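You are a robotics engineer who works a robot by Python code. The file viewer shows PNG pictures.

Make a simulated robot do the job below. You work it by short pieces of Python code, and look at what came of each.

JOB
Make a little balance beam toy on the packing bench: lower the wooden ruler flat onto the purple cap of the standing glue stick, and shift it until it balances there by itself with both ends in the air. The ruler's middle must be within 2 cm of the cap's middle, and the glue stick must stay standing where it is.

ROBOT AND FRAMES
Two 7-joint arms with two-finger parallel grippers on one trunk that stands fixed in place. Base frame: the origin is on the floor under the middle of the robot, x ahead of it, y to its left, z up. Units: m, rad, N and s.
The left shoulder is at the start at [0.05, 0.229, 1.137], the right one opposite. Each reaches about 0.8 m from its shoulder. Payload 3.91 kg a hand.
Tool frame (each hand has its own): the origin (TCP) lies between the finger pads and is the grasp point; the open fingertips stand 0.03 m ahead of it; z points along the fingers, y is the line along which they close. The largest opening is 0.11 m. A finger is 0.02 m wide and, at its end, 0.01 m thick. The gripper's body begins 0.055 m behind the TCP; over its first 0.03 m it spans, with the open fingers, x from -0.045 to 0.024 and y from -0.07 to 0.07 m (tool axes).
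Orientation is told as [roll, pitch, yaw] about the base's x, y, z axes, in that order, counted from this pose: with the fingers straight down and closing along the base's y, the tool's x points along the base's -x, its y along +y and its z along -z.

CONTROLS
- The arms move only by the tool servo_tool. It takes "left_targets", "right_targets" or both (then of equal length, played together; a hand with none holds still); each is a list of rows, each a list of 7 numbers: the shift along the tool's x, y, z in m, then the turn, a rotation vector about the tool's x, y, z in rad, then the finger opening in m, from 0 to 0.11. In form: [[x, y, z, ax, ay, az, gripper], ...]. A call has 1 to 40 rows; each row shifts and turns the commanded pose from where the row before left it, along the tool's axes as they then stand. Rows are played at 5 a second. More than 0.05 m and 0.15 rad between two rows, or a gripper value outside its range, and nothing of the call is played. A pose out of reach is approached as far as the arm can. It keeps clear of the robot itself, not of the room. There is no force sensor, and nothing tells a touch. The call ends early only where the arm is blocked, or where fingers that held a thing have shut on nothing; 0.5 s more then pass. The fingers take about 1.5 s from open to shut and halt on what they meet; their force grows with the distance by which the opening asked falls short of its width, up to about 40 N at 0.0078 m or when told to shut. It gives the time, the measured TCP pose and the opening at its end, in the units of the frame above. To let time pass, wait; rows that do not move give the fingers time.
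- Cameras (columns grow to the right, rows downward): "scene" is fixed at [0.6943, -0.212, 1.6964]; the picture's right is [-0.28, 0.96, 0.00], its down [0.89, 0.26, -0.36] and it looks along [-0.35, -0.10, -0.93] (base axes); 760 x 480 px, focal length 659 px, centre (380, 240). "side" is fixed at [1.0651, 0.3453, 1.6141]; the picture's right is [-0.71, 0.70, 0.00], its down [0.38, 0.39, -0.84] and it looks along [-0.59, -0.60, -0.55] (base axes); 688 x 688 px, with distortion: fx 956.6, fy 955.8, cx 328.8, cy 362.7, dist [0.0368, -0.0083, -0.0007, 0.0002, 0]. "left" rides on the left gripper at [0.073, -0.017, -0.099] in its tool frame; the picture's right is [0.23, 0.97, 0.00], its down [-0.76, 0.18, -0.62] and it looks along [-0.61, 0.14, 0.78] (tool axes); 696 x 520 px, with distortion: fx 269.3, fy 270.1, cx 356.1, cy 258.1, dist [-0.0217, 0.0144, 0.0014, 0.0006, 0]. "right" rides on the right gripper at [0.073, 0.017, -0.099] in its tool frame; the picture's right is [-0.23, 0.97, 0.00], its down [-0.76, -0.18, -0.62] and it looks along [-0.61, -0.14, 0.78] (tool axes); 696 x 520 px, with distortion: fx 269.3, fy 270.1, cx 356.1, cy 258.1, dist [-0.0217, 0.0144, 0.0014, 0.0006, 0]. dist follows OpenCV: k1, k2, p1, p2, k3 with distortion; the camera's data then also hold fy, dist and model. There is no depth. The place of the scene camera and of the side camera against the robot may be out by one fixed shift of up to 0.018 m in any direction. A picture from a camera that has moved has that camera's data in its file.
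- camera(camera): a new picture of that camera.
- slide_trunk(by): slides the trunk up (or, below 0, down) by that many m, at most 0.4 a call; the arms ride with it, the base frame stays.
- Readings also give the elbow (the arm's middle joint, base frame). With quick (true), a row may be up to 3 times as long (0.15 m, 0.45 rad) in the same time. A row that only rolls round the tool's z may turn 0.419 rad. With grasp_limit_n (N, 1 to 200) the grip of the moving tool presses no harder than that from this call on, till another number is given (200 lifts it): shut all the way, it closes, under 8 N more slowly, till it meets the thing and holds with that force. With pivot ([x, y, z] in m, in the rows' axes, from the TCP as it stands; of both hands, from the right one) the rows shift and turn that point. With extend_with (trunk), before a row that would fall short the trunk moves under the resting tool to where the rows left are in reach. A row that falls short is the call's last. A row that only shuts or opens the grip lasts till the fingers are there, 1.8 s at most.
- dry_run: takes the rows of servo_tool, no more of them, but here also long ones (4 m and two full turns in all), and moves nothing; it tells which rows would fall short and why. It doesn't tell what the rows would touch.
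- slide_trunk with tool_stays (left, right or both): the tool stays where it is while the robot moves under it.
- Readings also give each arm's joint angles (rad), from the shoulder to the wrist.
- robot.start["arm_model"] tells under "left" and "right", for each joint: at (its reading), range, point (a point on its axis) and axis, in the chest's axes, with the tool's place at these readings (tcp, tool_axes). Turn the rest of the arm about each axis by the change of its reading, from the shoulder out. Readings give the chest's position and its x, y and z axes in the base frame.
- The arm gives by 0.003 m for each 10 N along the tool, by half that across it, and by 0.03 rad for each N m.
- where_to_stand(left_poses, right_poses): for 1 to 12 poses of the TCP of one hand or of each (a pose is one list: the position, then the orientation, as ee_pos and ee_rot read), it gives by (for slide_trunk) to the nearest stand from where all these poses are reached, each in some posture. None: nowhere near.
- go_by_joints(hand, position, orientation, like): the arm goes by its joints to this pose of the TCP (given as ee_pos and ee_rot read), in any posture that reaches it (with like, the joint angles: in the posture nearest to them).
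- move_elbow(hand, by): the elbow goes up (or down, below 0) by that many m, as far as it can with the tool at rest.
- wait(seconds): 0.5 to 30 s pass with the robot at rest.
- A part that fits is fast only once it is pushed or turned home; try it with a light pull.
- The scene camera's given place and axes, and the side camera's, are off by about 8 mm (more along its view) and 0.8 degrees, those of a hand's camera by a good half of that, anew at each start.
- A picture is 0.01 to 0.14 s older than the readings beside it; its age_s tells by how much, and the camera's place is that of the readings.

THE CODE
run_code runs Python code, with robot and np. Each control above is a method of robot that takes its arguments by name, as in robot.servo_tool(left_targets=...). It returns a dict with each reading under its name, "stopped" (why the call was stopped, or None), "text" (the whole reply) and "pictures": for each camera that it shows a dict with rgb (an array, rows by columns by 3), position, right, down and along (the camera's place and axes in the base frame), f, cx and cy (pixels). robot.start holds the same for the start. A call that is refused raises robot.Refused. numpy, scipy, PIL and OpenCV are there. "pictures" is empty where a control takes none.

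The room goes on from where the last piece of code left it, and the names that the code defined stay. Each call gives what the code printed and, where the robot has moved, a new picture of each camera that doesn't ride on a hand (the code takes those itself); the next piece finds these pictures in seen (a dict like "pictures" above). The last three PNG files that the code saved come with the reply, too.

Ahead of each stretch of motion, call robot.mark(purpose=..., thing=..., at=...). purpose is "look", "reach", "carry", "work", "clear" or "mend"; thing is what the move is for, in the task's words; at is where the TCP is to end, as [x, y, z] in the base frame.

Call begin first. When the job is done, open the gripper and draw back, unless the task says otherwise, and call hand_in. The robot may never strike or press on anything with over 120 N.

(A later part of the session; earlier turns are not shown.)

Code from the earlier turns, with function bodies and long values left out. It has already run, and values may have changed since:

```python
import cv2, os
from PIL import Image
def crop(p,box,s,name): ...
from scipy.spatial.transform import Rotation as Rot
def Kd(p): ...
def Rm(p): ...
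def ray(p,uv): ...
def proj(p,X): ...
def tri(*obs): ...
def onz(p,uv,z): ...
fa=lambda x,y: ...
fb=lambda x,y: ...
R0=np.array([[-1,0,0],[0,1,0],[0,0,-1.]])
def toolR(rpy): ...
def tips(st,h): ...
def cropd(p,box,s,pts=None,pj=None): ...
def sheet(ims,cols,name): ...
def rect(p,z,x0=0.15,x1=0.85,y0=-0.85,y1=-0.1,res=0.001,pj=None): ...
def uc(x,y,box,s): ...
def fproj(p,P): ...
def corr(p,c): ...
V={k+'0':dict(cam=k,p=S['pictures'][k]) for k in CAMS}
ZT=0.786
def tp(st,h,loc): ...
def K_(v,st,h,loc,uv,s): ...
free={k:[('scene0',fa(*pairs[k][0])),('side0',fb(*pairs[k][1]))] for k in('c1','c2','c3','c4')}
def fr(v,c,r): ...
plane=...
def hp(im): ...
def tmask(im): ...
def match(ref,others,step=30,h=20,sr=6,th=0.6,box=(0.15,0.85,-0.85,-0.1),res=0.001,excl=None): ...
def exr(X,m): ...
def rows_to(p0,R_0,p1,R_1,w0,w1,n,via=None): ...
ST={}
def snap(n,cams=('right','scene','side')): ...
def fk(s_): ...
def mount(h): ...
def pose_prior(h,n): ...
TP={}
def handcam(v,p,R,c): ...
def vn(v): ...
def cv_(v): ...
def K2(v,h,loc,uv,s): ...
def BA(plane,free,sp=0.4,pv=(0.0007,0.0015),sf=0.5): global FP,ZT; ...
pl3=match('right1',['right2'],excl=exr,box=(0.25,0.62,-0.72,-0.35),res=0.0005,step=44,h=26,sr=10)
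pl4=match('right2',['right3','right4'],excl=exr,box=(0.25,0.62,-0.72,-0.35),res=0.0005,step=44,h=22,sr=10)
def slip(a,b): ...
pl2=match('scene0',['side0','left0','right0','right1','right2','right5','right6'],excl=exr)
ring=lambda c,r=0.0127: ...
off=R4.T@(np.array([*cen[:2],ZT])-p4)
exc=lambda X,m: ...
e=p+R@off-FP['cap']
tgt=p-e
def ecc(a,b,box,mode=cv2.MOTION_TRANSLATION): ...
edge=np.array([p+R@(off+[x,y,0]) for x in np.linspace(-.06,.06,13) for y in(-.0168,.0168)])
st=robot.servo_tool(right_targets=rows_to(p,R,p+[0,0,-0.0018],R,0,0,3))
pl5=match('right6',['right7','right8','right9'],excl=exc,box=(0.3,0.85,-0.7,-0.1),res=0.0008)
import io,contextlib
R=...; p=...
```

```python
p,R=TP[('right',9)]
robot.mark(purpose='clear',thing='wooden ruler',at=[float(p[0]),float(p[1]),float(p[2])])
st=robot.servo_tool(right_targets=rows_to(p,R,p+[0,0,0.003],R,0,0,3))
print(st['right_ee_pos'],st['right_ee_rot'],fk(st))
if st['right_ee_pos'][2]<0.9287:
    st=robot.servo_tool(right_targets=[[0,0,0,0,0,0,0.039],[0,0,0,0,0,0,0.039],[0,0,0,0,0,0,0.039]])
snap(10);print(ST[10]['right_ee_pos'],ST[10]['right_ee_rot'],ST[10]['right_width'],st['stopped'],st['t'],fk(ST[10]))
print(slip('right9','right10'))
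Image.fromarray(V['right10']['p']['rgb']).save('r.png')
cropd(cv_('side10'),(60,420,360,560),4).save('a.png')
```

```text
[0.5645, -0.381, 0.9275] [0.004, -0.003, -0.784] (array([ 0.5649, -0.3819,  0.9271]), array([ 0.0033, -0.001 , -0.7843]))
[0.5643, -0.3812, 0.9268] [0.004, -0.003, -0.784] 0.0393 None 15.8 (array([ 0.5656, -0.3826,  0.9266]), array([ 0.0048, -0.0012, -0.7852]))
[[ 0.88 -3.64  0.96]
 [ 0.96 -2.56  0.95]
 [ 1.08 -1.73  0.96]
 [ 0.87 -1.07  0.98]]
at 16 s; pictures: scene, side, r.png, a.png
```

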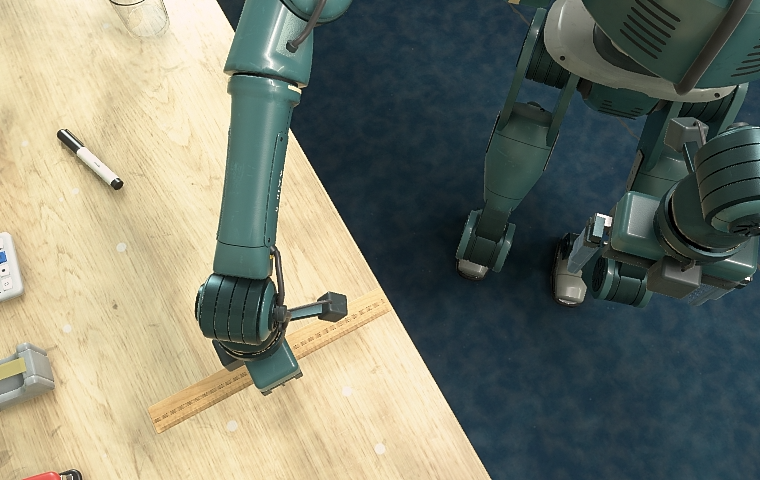

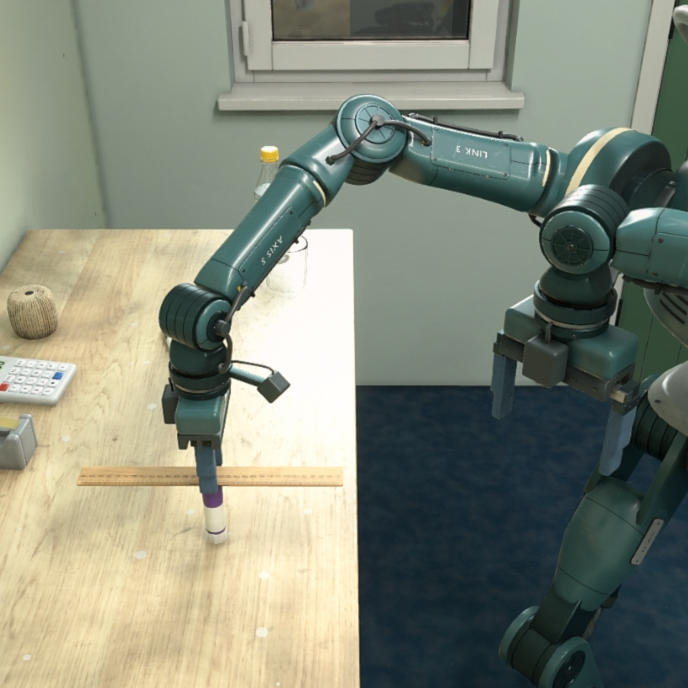

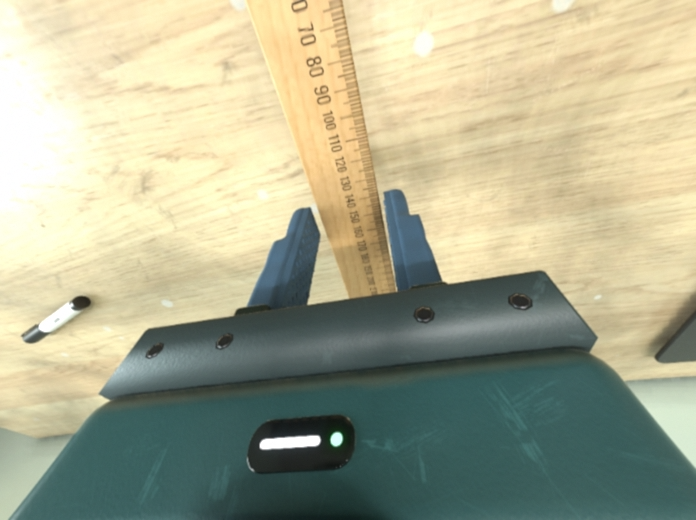

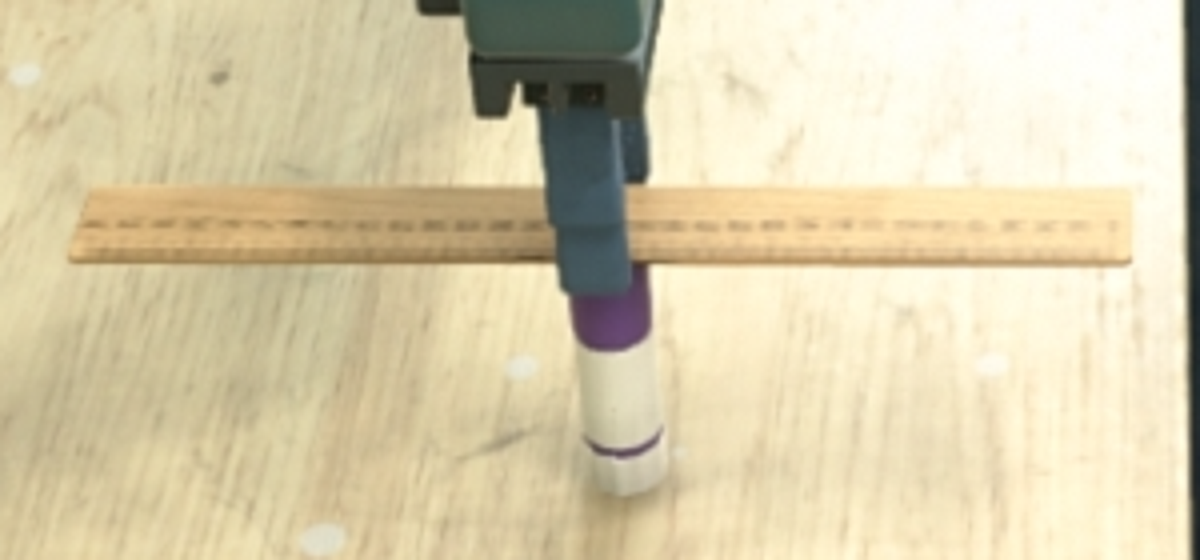

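```python
p,R=pose_prior('right',10)
tgt=np.array([0.50,-0.44,1.06])
robot.mark(purpose='clear',thing='wooden ruler',at=tgt.tolist())
rw=rows_to(p,R,tgt,R,0.039,0.11,11,via=[p+[0,0,.05],p+[0,0,.11]])
print(robot.dry_run(right_targets=rw)['text'])
st=robot.servo_tool(right_targets=rw)
snap(11,cams=('right','scene','side','left'));print(ST[11]['right_ee_pos'],ST[11]['right_width'],st['stopped'],st['t'])
Image.fromarray(V['right11']['p']['rgb']).save('r.png')
cropd(cv_('side11'),(60,420,360,560),4).save('a.png')
cropd(cv_('scene11'),(135,280,405,445),4).save('b.png')
```

```text
every row is in reach
[0.5007, -0.4399, 1.061] 0.1101 None 18.3
at 18 s; pictures: scene, side, r.png, a.png, b.png
```

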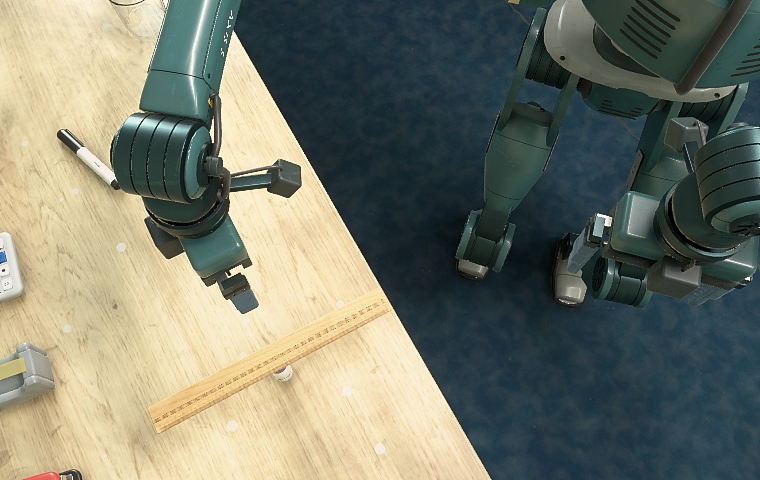

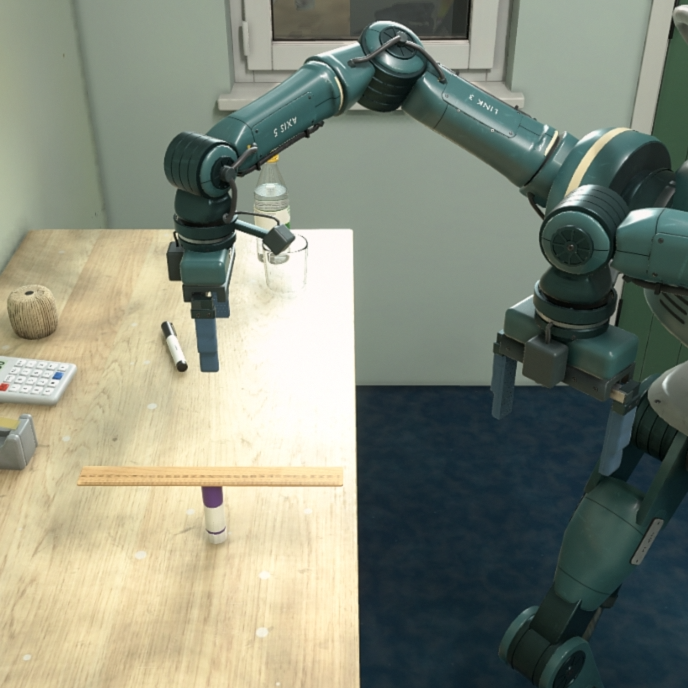

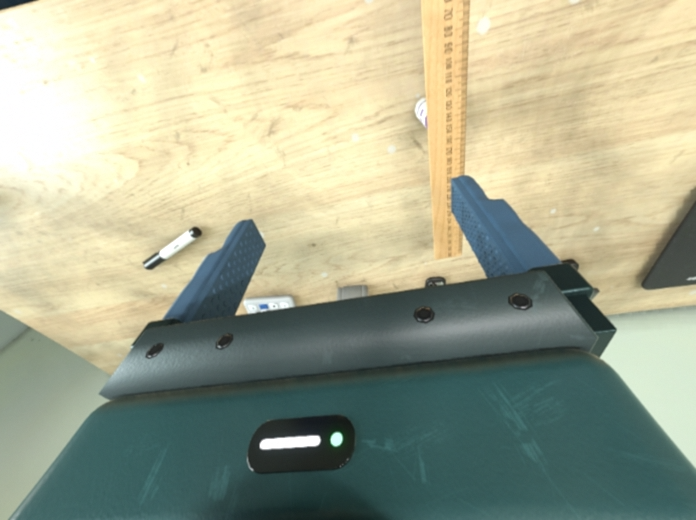

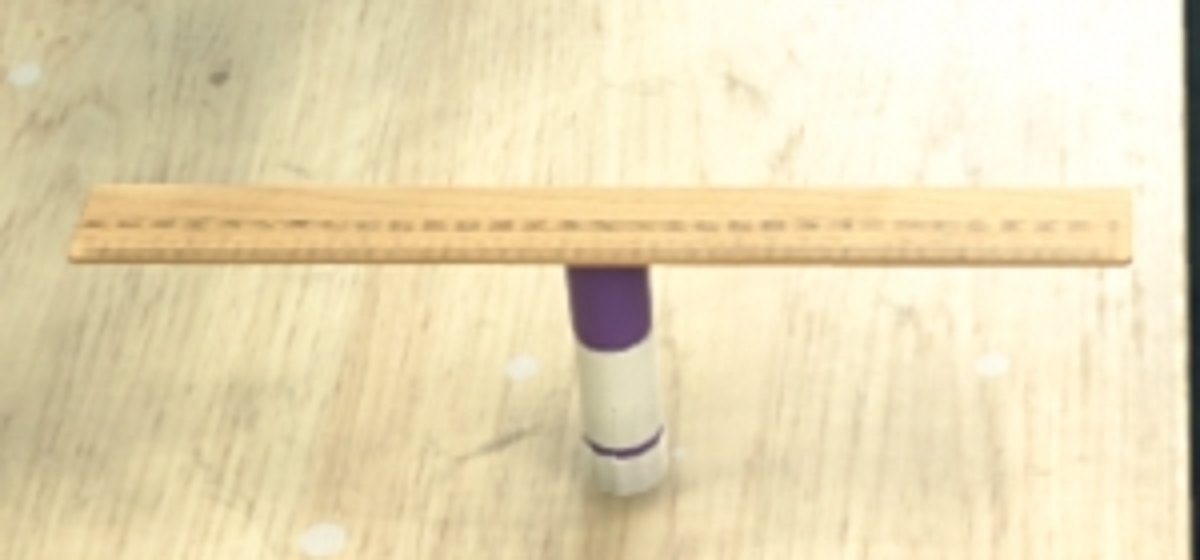

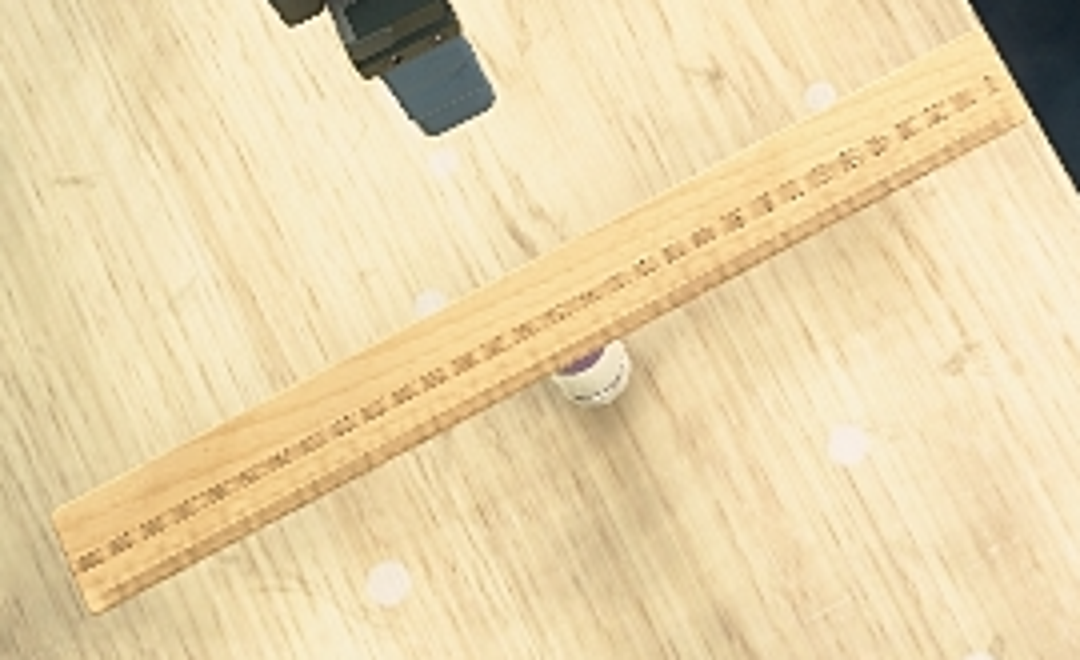

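```python
cs=[tri((cv_('scene11'),uc(*a,(135,280),4)),(cv_('side11'),uc(*b,(60,420),4)))[0] for a,b in(((50,512),(90,184)),((95,614),(68,255)),((1026,119),(1132,258)),((976,31),(1131,187)))]
print(np.array(cs)-[0,0,ZT],'middle - cap',np.mean(cs,0)-FP['cap'])
st=robot.wait(seconds=3);snap(12,cams=('side',))
print('ends px',ecc('side11','side12',(70,460,110,492)),ecc('side11','side12',(310,460,350,492)),'glue px since start',ecc('side0','side12',(200,498,230,545)))
```

```text
[[ 0.6637 -0.5023  0.1   ]
 [ 0.6864 -0.4777  0.1011]
 [ 0.4676 -0.2604  0.1002]
 [ 0.4448 -0.2835  0.1   ]] middle - cap [0.     0.0009 0.0058]
ends px [ 0.0092 -0.0032] [-0.0078  0.007 ] glue px since start [0.0039 0.0882]
at 21 s; pictures: scene, side
```

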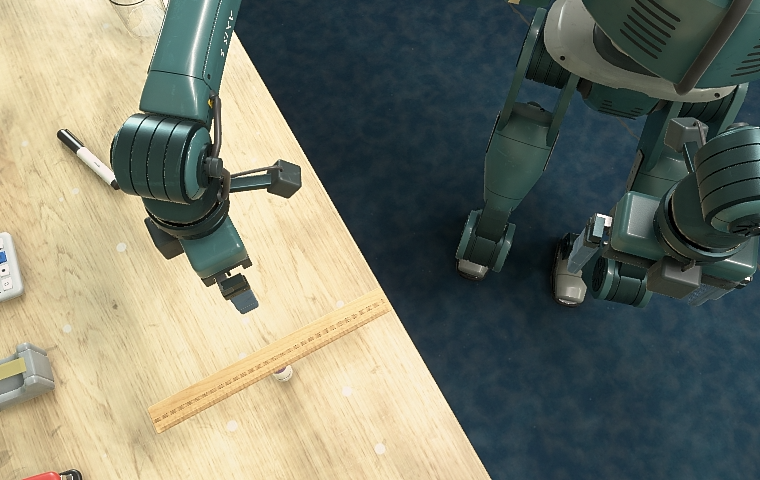

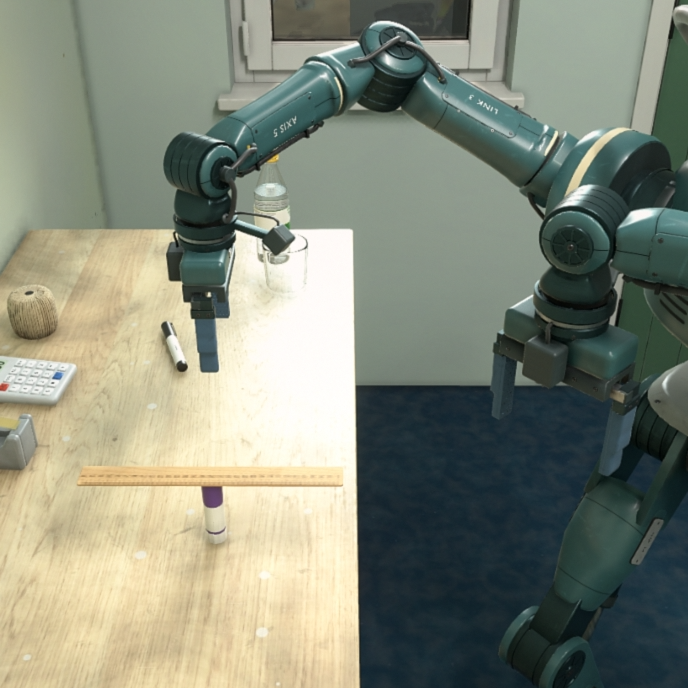

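Request:
hand_in()

```text
Handed in.
```

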